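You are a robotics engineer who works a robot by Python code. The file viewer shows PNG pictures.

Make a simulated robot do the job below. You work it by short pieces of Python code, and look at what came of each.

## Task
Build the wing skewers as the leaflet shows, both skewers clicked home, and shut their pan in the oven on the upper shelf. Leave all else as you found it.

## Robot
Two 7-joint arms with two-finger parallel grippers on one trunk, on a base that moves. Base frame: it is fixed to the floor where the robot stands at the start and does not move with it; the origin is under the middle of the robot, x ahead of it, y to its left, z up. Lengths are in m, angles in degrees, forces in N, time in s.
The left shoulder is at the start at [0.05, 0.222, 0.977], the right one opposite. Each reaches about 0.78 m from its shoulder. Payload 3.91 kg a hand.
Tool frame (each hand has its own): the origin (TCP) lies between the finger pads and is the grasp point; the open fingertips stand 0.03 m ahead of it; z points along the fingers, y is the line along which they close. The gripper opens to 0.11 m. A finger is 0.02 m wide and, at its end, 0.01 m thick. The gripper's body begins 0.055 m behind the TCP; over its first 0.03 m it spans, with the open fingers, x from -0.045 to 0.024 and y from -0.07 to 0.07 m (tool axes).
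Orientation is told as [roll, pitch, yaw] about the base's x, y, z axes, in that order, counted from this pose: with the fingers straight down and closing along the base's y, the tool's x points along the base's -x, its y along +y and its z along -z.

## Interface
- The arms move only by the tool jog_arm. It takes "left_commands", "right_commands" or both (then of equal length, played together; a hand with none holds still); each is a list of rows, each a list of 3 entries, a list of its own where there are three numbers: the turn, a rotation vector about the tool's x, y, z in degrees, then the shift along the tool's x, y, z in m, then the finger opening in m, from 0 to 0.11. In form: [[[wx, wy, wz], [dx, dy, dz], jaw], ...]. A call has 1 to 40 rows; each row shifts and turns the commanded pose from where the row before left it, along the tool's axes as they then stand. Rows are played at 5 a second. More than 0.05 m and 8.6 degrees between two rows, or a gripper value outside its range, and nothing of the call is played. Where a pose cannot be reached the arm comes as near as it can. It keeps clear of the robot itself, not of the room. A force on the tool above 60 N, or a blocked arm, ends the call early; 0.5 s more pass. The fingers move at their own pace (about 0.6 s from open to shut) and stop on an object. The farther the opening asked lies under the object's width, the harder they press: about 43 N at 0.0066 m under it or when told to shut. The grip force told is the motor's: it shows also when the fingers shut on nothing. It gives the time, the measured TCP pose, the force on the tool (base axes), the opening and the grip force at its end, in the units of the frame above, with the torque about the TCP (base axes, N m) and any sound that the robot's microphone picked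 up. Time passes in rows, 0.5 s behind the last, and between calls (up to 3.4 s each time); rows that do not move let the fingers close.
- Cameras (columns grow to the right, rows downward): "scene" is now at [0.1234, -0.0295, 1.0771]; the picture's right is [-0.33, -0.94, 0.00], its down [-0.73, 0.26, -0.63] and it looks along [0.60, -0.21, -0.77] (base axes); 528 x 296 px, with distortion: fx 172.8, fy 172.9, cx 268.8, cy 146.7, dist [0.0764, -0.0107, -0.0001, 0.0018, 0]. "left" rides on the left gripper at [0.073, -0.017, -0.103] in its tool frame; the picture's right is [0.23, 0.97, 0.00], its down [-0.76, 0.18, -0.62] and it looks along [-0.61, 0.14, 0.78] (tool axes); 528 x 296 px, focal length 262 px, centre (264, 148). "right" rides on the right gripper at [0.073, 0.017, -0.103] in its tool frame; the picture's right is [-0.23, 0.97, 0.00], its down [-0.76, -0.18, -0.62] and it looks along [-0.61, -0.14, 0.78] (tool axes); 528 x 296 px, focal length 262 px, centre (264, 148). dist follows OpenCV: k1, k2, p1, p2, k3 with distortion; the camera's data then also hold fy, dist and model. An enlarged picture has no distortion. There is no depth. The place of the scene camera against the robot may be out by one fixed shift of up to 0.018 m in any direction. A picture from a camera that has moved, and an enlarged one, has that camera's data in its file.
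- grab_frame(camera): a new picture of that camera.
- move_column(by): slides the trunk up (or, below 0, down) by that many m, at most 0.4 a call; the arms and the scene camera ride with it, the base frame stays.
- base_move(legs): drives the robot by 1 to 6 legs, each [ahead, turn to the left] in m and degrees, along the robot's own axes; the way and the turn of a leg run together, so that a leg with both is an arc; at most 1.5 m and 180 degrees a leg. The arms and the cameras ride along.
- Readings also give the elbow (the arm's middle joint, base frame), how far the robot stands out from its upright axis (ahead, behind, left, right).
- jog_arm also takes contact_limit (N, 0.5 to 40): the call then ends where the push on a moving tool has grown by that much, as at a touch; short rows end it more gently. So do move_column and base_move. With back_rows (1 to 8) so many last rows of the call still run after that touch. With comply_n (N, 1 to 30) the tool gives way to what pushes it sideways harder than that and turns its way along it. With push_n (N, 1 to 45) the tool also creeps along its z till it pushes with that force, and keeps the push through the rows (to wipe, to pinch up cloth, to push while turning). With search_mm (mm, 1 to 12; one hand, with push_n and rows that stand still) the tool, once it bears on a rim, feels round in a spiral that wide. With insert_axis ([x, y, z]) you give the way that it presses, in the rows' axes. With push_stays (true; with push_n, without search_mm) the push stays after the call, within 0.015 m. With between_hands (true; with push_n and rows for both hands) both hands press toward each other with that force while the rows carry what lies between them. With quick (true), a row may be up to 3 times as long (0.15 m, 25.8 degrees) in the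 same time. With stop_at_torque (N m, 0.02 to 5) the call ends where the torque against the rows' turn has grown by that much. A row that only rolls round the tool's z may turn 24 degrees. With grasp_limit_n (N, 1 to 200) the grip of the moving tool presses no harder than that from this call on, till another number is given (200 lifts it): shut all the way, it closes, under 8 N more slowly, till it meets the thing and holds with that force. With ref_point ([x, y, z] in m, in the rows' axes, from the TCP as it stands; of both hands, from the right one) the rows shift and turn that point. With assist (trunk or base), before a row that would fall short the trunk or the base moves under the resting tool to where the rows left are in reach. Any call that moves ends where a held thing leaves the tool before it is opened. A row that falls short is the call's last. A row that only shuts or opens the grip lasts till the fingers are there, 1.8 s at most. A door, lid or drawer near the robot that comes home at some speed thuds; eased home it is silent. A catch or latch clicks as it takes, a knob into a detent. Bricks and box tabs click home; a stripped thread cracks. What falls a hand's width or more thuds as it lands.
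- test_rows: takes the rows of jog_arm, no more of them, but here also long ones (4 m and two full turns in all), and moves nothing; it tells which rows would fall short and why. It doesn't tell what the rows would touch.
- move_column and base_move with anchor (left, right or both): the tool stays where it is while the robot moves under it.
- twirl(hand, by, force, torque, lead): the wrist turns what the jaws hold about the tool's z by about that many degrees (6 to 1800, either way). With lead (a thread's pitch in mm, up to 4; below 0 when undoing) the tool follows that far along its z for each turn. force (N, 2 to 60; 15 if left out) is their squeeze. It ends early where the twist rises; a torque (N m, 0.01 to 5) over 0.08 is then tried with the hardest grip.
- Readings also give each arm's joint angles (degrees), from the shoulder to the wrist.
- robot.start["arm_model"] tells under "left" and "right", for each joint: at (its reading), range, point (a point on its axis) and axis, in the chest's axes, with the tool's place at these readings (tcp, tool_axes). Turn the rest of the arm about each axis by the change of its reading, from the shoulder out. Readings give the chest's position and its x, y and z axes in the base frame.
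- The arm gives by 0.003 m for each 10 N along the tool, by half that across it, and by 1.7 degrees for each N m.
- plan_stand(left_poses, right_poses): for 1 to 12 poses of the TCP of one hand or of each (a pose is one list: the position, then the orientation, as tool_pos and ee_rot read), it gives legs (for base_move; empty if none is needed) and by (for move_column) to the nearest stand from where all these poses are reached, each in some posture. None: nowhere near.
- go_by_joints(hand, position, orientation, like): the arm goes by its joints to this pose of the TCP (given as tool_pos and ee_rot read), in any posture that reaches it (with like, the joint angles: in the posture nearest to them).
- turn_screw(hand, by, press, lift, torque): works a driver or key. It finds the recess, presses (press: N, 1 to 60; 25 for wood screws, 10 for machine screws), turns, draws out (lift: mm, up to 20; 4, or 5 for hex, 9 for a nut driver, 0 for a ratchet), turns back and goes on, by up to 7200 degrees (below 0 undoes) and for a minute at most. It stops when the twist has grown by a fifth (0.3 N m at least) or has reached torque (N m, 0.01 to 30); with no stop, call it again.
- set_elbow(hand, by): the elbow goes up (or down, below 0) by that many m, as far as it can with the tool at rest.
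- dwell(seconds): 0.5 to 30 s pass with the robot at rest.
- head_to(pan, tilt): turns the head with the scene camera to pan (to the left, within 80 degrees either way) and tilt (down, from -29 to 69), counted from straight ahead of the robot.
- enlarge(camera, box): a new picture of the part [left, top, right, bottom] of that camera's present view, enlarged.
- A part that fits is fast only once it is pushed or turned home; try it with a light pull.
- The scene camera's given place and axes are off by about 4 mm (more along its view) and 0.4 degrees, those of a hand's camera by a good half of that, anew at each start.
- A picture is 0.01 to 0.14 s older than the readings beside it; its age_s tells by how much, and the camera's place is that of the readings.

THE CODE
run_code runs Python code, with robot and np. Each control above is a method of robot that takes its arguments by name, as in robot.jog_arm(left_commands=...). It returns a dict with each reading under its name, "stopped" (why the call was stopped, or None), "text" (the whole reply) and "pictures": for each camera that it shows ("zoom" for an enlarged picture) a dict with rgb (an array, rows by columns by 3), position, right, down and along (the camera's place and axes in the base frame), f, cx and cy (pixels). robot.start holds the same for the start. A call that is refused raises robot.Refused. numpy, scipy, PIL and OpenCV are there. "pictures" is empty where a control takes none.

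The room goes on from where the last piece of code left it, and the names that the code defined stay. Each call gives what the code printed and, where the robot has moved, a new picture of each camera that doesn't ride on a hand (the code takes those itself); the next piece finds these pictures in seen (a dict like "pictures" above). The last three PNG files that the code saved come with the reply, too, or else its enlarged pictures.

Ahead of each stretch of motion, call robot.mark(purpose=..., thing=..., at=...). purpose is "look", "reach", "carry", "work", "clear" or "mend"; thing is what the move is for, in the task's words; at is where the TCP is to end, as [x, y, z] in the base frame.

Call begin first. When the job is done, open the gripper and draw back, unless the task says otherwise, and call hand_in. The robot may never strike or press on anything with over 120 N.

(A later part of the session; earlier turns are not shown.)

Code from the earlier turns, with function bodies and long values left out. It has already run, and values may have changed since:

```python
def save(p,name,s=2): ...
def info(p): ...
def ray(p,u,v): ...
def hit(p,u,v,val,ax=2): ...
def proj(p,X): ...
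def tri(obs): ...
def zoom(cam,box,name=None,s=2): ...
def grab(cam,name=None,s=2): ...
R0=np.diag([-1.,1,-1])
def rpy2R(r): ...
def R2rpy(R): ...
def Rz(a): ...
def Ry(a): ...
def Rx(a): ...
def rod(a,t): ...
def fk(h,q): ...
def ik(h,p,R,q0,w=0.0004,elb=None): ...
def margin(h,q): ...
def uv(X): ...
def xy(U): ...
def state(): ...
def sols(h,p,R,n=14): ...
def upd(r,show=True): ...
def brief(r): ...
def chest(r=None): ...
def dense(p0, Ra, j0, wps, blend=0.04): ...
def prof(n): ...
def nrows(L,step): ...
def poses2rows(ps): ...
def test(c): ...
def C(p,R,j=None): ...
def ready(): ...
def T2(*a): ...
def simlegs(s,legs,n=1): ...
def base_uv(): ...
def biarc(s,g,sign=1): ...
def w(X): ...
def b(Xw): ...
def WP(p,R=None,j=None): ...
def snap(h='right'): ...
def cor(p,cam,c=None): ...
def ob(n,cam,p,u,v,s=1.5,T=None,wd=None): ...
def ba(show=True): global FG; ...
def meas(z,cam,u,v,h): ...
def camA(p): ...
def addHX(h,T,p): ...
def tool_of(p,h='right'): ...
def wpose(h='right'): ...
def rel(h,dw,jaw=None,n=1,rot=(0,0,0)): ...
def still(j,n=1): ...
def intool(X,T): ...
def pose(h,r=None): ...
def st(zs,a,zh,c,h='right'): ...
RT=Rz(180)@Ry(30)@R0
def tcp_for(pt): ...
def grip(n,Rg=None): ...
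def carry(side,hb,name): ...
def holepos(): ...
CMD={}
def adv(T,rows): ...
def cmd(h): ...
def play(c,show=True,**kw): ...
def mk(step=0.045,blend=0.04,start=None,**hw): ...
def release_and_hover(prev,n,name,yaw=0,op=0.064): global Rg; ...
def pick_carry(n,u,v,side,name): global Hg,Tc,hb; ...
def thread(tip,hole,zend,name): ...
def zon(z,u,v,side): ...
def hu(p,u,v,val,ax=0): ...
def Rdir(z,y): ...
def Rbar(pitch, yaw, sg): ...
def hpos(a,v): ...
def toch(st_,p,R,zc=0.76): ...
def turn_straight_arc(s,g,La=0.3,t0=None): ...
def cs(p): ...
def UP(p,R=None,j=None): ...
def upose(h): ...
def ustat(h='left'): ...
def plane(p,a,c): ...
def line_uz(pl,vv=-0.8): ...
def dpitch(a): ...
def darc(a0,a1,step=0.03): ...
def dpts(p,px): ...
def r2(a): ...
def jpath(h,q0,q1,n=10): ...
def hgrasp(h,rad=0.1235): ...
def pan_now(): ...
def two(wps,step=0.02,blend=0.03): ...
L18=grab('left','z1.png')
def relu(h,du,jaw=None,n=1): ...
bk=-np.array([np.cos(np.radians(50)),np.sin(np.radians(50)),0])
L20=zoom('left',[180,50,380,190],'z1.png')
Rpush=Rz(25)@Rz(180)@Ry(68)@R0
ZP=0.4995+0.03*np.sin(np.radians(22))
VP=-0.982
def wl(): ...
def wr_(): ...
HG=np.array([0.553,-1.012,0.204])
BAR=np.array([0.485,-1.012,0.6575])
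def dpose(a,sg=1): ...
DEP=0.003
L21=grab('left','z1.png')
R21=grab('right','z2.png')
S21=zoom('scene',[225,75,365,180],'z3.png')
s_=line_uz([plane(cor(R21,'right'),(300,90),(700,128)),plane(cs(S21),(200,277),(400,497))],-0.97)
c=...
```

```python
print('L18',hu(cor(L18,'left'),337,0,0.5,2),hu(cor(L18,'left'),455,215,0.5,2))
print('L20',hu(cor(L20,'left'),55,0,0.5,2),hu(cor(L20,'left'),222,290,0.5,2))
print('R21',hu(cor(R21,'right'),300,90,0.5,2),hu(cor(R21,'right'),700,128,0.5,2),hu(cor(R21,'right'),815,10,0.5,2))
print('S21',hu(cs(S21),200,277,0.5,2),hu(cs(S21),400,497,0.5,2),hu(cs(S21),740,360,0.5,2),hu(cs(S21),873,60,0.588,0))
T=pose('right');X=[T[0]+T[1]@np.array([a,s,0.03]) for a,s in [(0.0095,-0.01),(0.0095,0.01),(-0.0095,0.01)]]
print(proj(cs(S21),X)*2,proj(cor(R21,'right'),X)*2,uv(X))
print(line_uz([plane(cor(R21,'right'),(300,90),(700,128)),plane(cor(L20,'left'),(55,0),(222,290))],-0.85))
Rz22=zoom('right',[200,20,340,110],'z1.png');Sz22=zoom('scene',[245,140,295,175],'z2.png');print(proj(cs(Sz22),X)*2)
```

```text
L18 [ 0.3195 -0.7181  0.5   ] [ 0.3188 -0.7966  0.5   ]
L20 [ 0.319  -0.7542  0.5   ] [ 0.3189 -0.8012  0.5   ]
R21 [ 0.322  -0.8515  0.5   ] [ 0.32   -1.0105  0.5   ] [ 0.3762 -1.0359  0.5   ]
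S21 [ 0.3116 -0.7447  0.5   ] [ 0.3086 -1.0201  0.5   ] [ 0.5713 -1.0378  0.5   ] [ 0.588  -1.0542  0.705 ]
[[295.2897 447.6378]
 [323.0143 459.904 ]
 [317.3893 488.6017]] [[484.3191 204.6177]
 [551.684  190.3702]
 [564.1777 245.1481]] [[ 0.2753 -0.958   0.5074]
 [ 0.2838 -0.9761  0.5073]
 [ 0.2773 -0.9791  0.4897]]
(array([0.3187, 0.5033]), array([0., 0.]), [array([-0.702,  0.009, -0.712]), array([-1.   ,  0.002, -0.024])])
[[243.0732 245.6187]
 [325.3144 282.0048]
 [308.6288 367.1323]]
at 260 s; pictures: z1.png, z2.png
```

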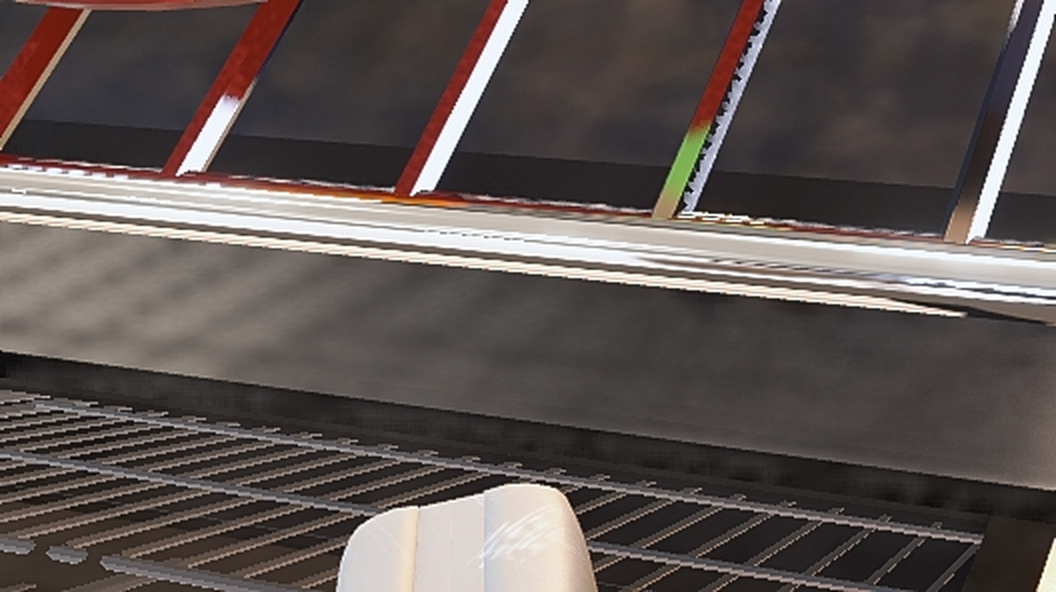

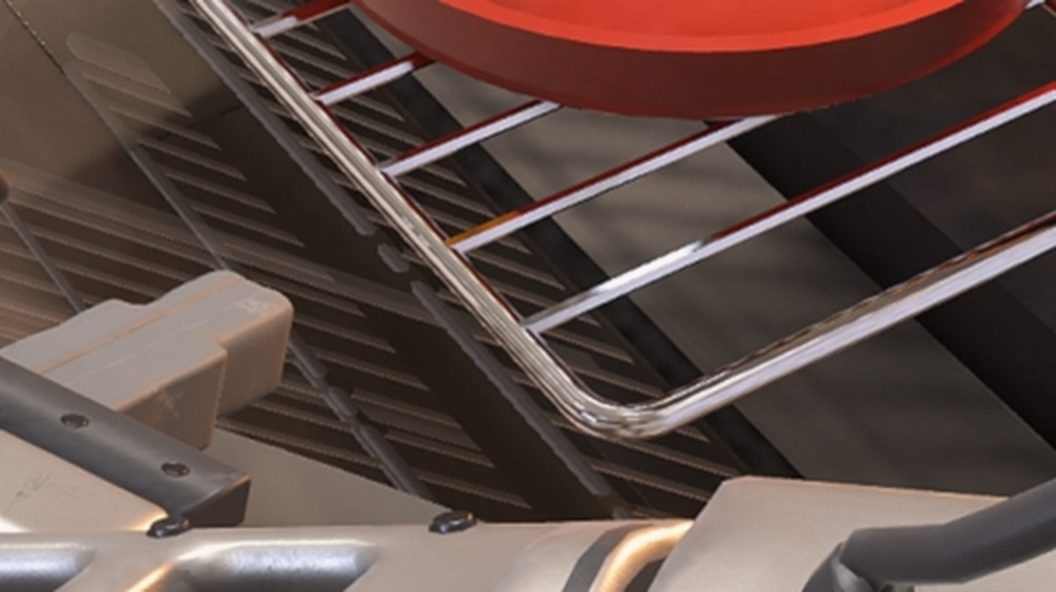

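```python
robot.mark(purpose="work",thing="upper shelf",at=xy([0.586,VP-0.003,ZP]).tolist())
p0=uv(cmd('right')[0])
c=mk(step=0.012,blend=0.005,right=[UP([0.275,p0[1],ZP+0.002]),UP([0.596,p0[1]-0.003,ZP+0.0025])]);t=test(c)
if 'every row' in t['text']:
    r=play(c,contact_limit=14);ustat('right')
R22=grab('right','z2.png');S22=zoom('scene',[245,60,405,180],'z3.png')
```

```text
{'right_commands': 31} every row is in reach
t 274.0 stopped stopped in row 31 (right hand): the force on the tool changed by as much as was asked; the commanded pose now lies on the row's line, as far along as the tool got base [0.3462, -1.4175, 70.0] chest [0.3458, -1.4177, 0.7978]
  left [ 0.2499 -0.9884  0.3224] [ 83.8   0.5 -71.2] F [-0.1  0.4 -0.1] T [ 0.02 -0.03 -0.03] w 0.0492 g 0.2 q [ 12.  47. -67.  62.  19.  55. -70.]
  right [ 0.7986 -0.8197  0.5129] [  -0.2   67.9 -141.8] F [-1.1 -2.9 -0.2] T [-0.03  0.03  0.01] w 0.0 g 31.0 q [ 70.  10. -98.  39.   9. -58. -76.]
  > right joints allow a turn about the tool's z of: [270.0, -110.0]
  > stopped in row 31 (right hand): the force on the tool changed by as much as was asked; the commanded pose now lies on the row's line, as far along as the tool got
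  U right [ 0.5859 -0.9842  0.5124] [ 0.8402  0.3899 -0.3768] [ 0.4203 -0.9074 -0.0019] F [-1.7 -2.6 -0.2] T [-0.02  0.04  0.01] elb [ 0.396 -1.324  0.694]
at 274 s; pictures: scene, z2.png, z3.png
```

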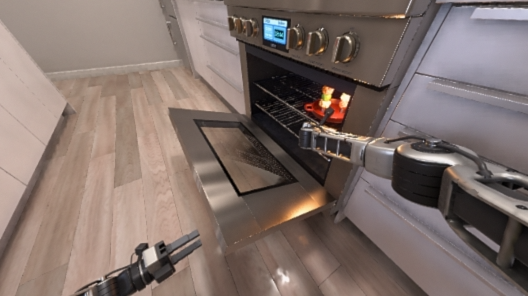

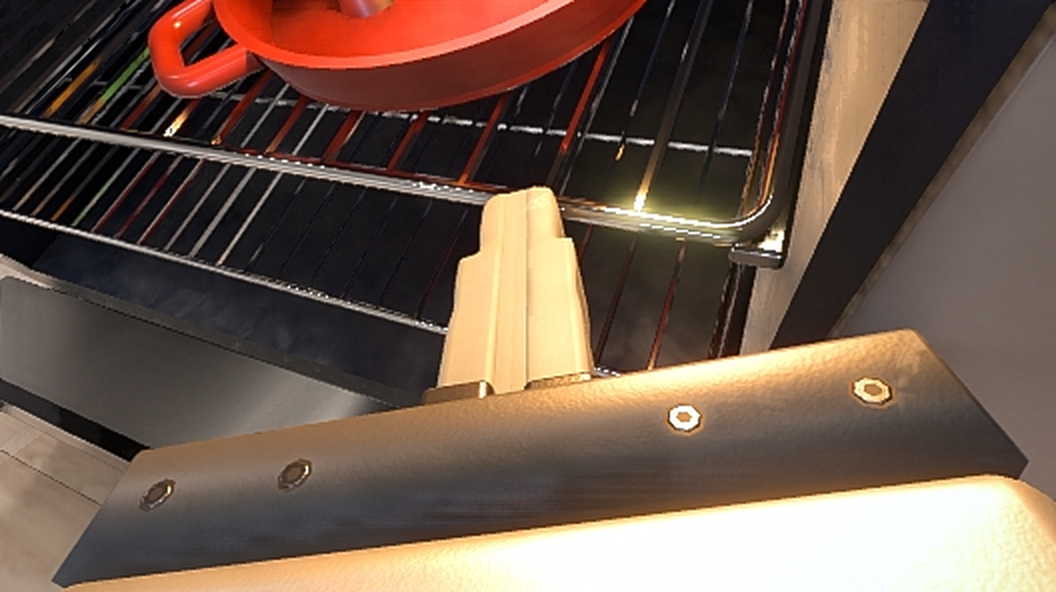

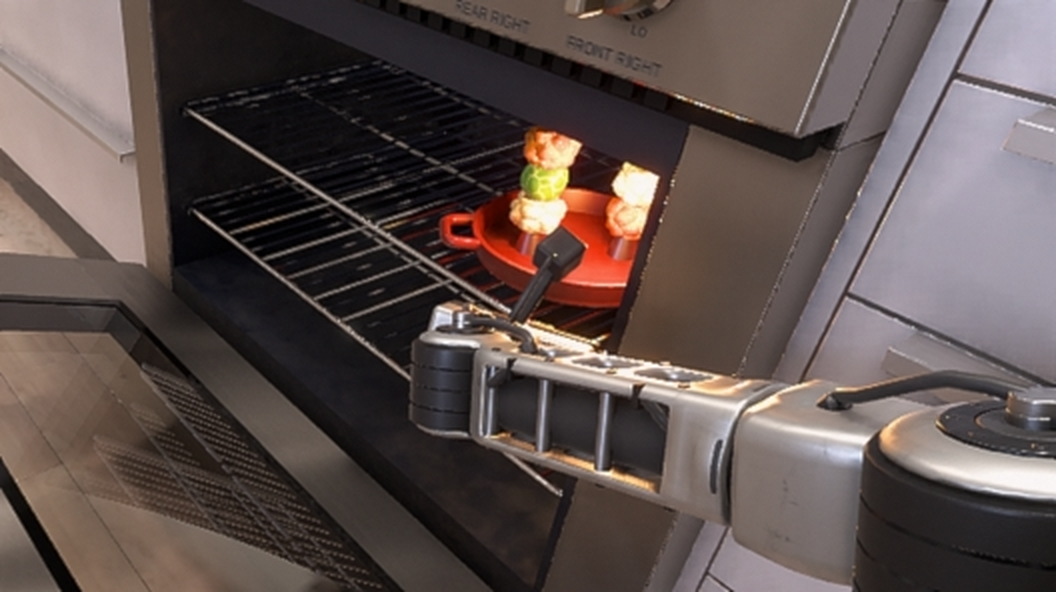

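```python
o,n=plane(cor(L21,'left'),(510,0),(472,228));print(n,[(uu,round(o[2]-(n[0]*(uu-o[0])+n[1]*(-1.01-o[1]))/n[2],4)) for uu in (0.10,0.106,0.112)])
g,Rg_=dpose(69.3);g=np.array([0.111,g[1],0.2995])
robot.mark(purpose="reach",thing="oven door",at=xy(g).tolist())
c=mk(step=0.04,blend=0.03,left=[UP(g-Rg_[:,2]*0.055,Rg_,0.05),UP(g,Rg_,0.05)],right=[UP([0.48,-1.02,0.53]),UP([0.34,-1.15,0.54],Rz(42)@Rz(180)@Ry(45)@R0,0.03),C([0.31,-0.11,-0.34],RT,0.06)])
t=test(c)
if 'every row' in t['text'] and abs(o[2]-(n[0]*(0.108-o[0])+n[1]*(-1.01-o[1]))/n[2]-0.299)<0.006:
    r=play(c);ustat('left');ustat('right')
L23=grab('left','z2.png');S23=zoom('scene',[280,70,380,135],'z3.png')
```

```text
[-0.0981 -0.0257 -0.9948] [(0.1, np.float64(0.3)), (0.106, np.float64(0.2995)), (0.112, np.float64(0.2989))]
{'left_commands': 14, 'right_commands': 14} every row is in reach
t 277.3 stopped None base [0.3461, -1.4176, 70.0] chest [0.3457, -1.4178, 0.7972]
  left [ 0.3434 -0.9546  0.298 ] [ 85.1   0.2 -71.3] F [-0.1  0.1  0.5] T [-0.01 -0.01 -0.01] w 0.0492 g 0.0 q [ 21.  29. -69.  43.  15.  54. -67.]
  right [ 0.5528 -1.1649  0.459 ] [   0.3   29.8 -109.3] F [-0.6 -0.2 -0.2] T [0.01 0.01 0.03] w 0.0608 g 0.0 q [  60.   38. -107.  134.   19.  -90.  -77.]
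  > left joints allow a turn about the tool's z of: [120.0, -250.0]
  > right joints allow a turn about the tool's z of: [30.0, -30.0]
  U left [ 0.1113 -1.0084  0.2978] [ 0.9922  0.0902 -0.0857] [0.0857 0.004  0.9963] F [-0.1  0.1  0.5] T [-0.01 -0.01 -0.01] elb [-0.203 -1.139  0.55 ]
  U right [ 0.2666 -1.2617  0.459 ] [ 0.274   0.4151 -0.8676] [ 0.8393 -0.5436  0.0049] F [-0.6 -0.1 -0.2] T [0.01 0.01 0.03] elb [ 0.477 -1.458  0.669]
at 277 s; pictures: scene, z2.png, z3.png
```

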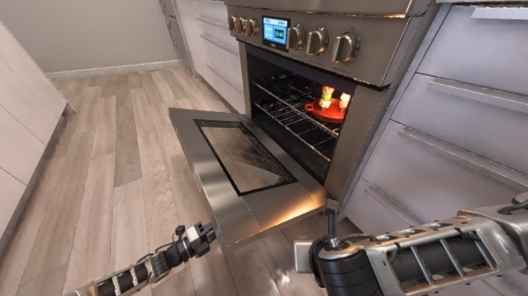

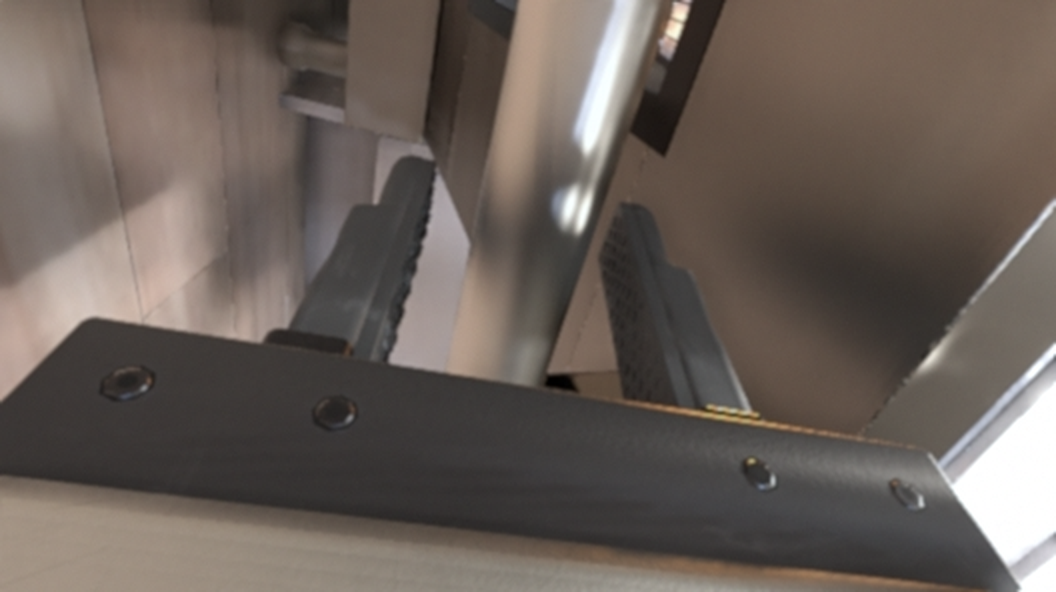

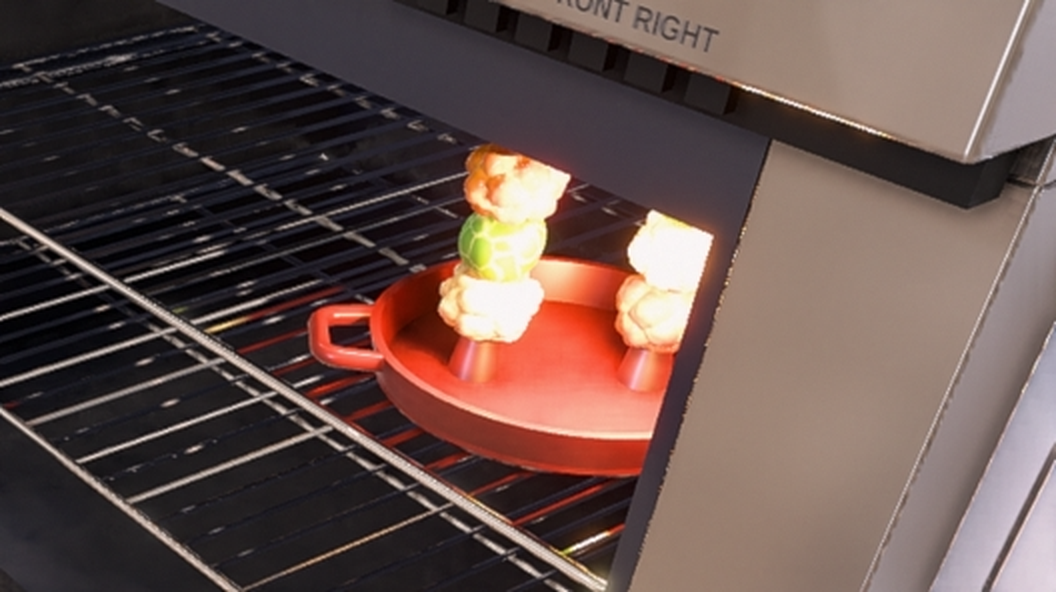

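```python
BAR=np.array([0.4875,-1.012,0.6565]);DEP=0.005;CMD.clear()
c=darc(69.8,3,0.022);t=test(c)
if 'every row' in t['text']:
    r=play({'left_commands':still(0.0)},grasp_limit_n=22);ustat()
    robot.mark(purpose="work",thing="oven door",at=xy(dpose(0)[0]).tolist())
    if 0.02<r['left_width']<0.033:
        r=play(darc(69.8,3,0.022));ustat();print(dpose(3)[0])
L24=grab('left','z2.png');S24=zoom('scene',[225,30,445,230],'z3.png')
```

```text
{'left_commands': 26} every row is in reach
t 278.9 stopped None base [0.3461, -1.4176, 70.0] chest [0.3457, -1.418, 0.7973]
  left [ 0.3434 -0.9546  0.2985] [ 85.3   0.3 -71.3] F [-0.8 -0.4  3.6] T [-0.02  0.1   0.01] w 0.0278 g 21.6 q [ 21.  29. -69.  43.  15.  54. -67.]
  right [ 0.5529 -1.1647  0.4593] [   0.3   29.9 -109.3] F [ 0.   0.7 -0.6] T [ 0.04 -0.03  0.02] w 0.0608 g 0.0 q [  60.   38. -107.  134.   19.  -90.  -77.]
  > left_mean force: [0.03, -0.21, 0.81]
  > right_mean force: [-0.05, 0.01, 0.0]
  > left joints allow a turn about the tool's z of: [120.0, -250.0]
  U left [ 0.1113 -1.0084  0.2983] [ 0.9925  0.0903 -0.0829] [0.0831 0.002  0.9965] F [-0.  -0.2  0.8] T [0.   0.1  0.01] elb [-0.203 -1.139  0.55 ]
t 284.4 stopped None base [0.3462, -1.4176, 70.0] chest [0.3459, -1.4178, 0.798]
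  left [ 0.6906 -0.876   0.6533] [ 59.6   2.8 -72.5] F [5.  2.3 2.3] T [-0.11  0.26  0.  ] w 0.0278 g 21.6 q [ 84.   2. -91.  58.  76. -27. -82.]
  right [ 0.553  -1.1646  0.4591] [   0.3   29.8 -109.3] F [-1.  -0.1  0.4] T [-0.01  0.    0.  ] w 0.0608 g 0.1 q [  60.   38. -107.  134.   19.  -90.  -77.]
  > left joints allow a turn about the tool's z of: [90.0, -290.0]
  U left [ 0.4675 -1.012   0.6535] [ 0.8581  0.0855 -0.5062] [ 0.5085 -0.0059  0.861 ] F [5.4 1.1 2.3] T [-0.05  0.28  0.  ] elb [ 0.018 -1.051  0.77 ]
[ 0.4682 -1.0114  0.6499]
at 284 s; pictures: scene, z2.png, z3.png
```

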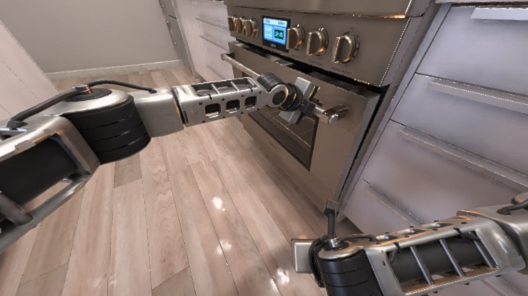

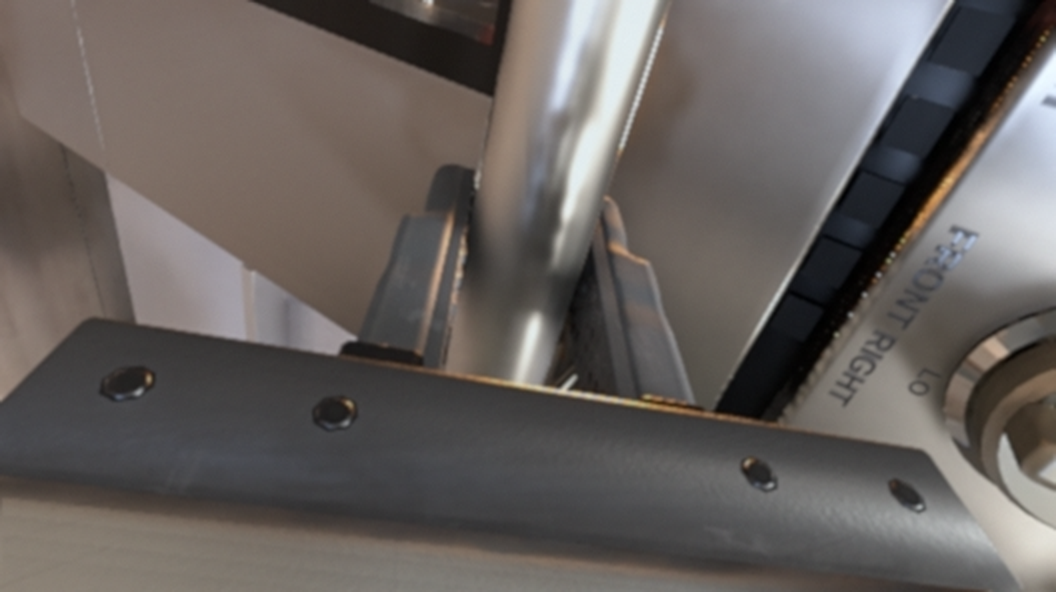

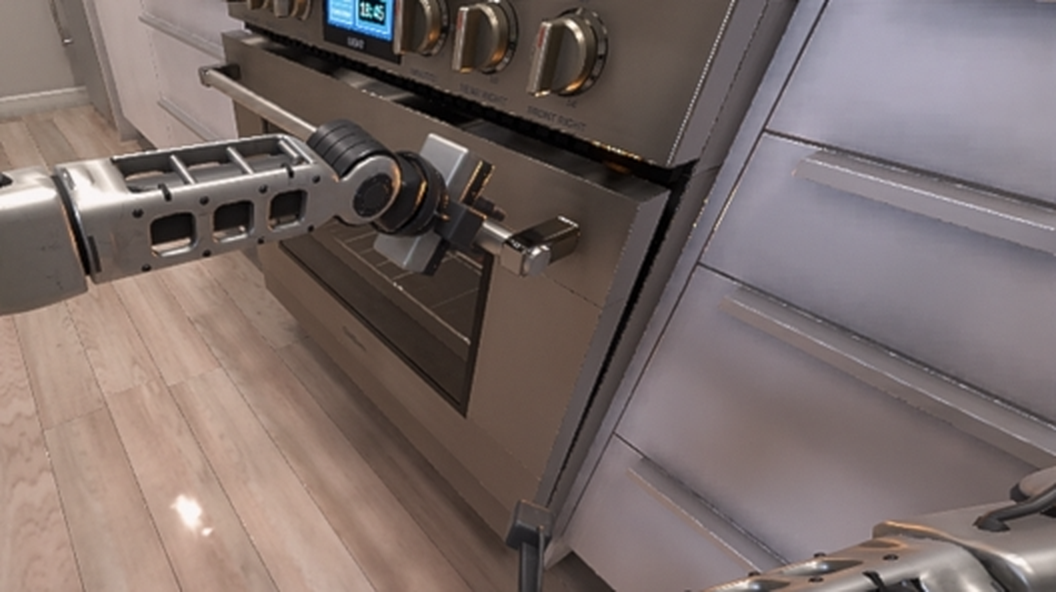

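```python
r=play({'left_commands':relu('left',[0.029,-0.0002,0.0047],n=7)},contact_limit=11);ustat()
S25=zoom('scene',[295,55,405,135],'z3.png')
```

```text
t 286.4 stopped stopped in row 7 (left hand): the force on the tool changed by as much as was asked; the commanded pose now lies on the row's line, as far along as the tool got base [0.3462, -1.4175, 70.0] chest [0.3457, -1.4177, 0.798]
  left [ 0.7087 -0.8721  0.6558] [ 59.3   2.8 -72.7] F [-3.7 -0.1  0.6] T [-0.06  0.08 -0.02] w 0.0278 g 22.0 q [ 84.  -3. -88.  50.  81. -28. -89.]
  right [ 0.5529 -1.1646  0.4593] [   0.3   29.9 -109.3] F [ 0.  -0.3 -0.2] T [-0.02  0.02  0.  ] w 0.0608 g 0.1 q [  60.   38. -107.  134.   19.  -90.  -77.]
  > left joints allow a turn about the tool's z of: [80.0, -280.0]
  > heard: click
  > stopped in row 7 (left hand): the force on the tool changed by as much as was asked; the commanded pose now lies on the row's line, as far along as the tool got
  U left [ 0.486  -1.0129  0.6563] [ 0.856   0.0832 -0.5102] [ 0.5123 -0.0056  0.8588] F [-3.6  0.8  0.6] T [-0.04  0.09 -0.02] elb [ 0.038 -1.067  0.766]
at 286 s; pictures: scene, z3.png
```

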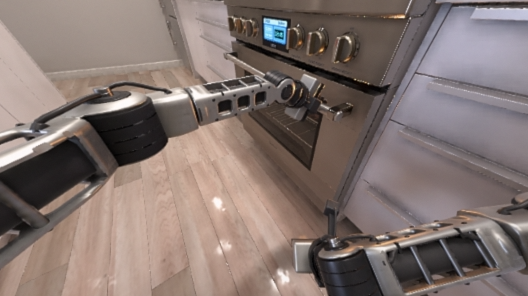

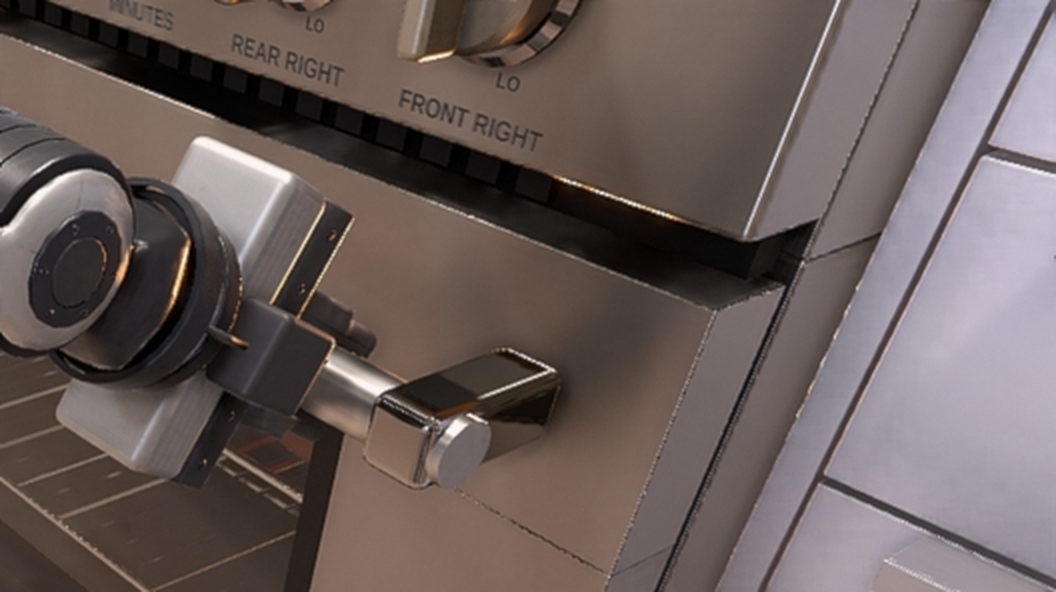

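```python
robot.mark(purpose="clear",thing="oven door",at=xy([0.32,-1.04,0.70]).tolist())
play({'left_commands':still(0.052)},False,grasp_limit_n=200)
p,R=cmd('left');p0=uv(p);zz=uv(R[:,2])
c=mk(step=0.035,blend=0.02,left=[UP(p0-zz*0.07),UP([0.32,-1.04,0.70],None,0.09)])
if 'every row' in test(c)['text']:
    r=play(c);ustat()
S26=zoom('scene',[215,0,425,190],'z1.png');L26=grab('left','z2.png');S27=zoom('scene',[220,0,370,75],'z3.png')
```

```text
{'left_commands': 7} every row is in reach
t 289.5 stopped None base [0.3461, -1.4176, 70.0] chest [0.3457, -1.4178, 0.798]
  left [ 0.5514 -0.9386  0.6982] [ 59.4   2.7 -71.9] F [-0.2 -0.1 -0.1] T [0.   0.01 0.  ] w 0.09 g 0.1 q [ 88.  32. -88. 105.  56. -38. -55.]
  right [ 0.553  -1.1646  0.4592] [   0.3   29.8 -109.3] F [ 0.5 -0.2  0.3] T [ 0.    0.03 -0.01] w 0.0608 g 0.1 q [  60.   38. -107.  134.   19.  -90.  -77.]
  > left joints allow a turn about the tool's z of: [250.0, -270.0]
  U left [ 0.3174 -1.0411  0.6982] [ 0.8559  0.0934 -0.5086] [0.5108 0.0004 0.8597] F [-0.2 -0.1 -0.1] T [0.   0.01 0.  ] elb [-0.129 -0.998  0.786]
at 289 s; pictures: scene, z1.png, z2.png, z3.png
```

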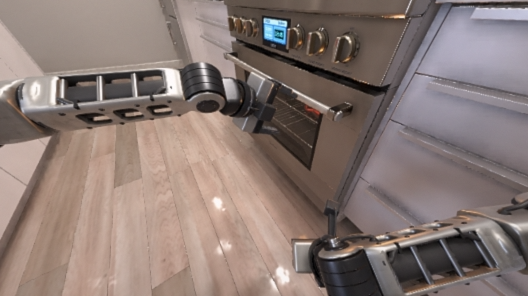

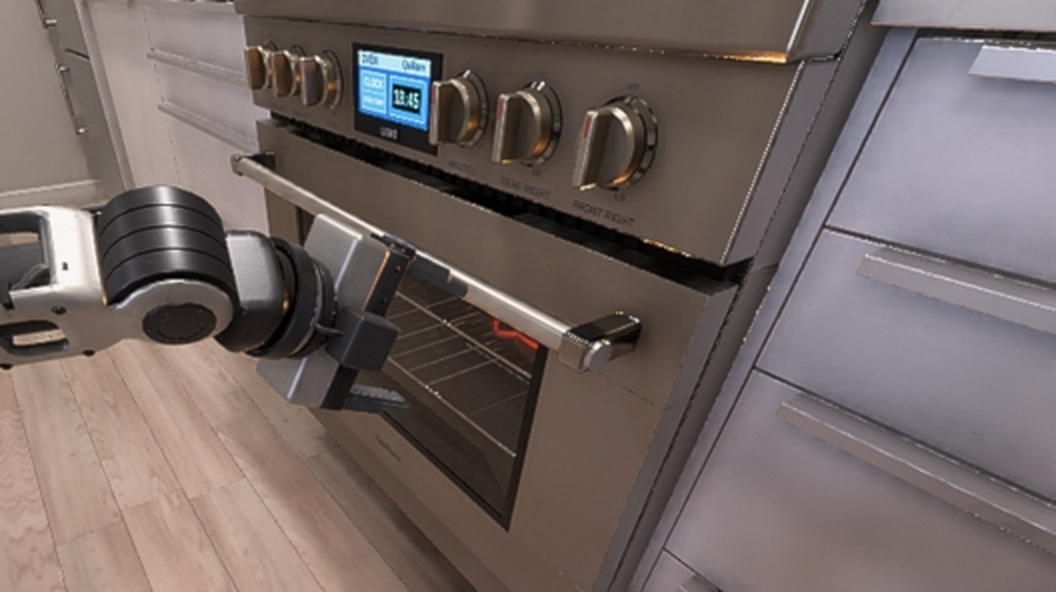

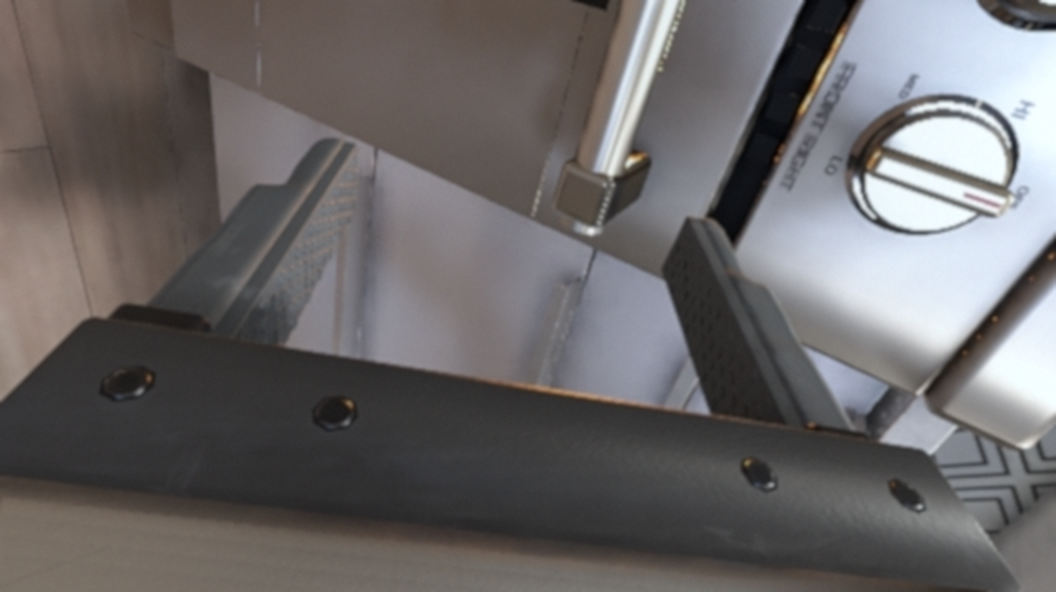

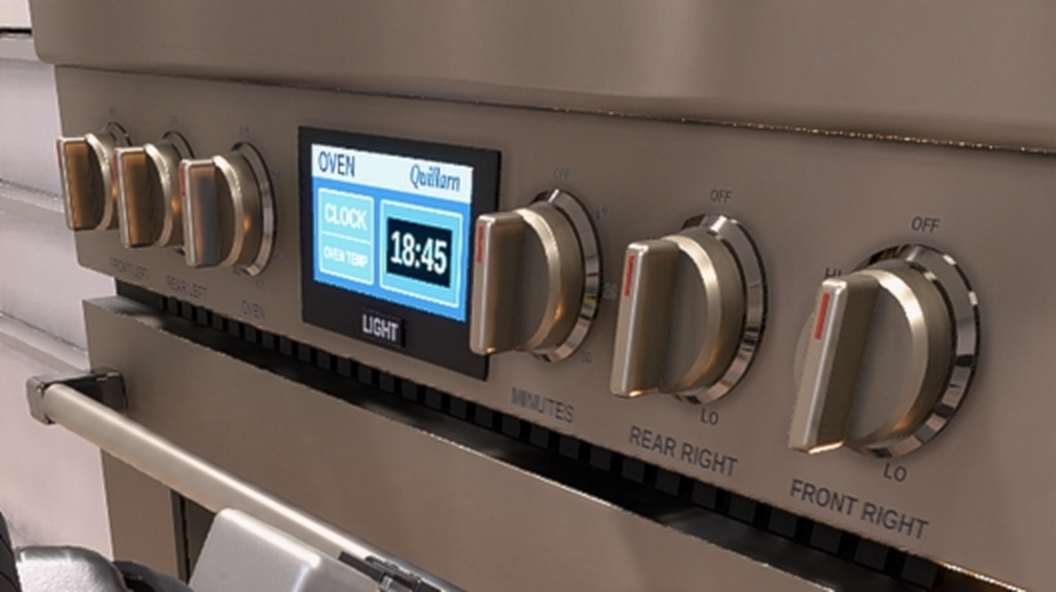

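Request:
hand_in()

```text
Handed in.
```

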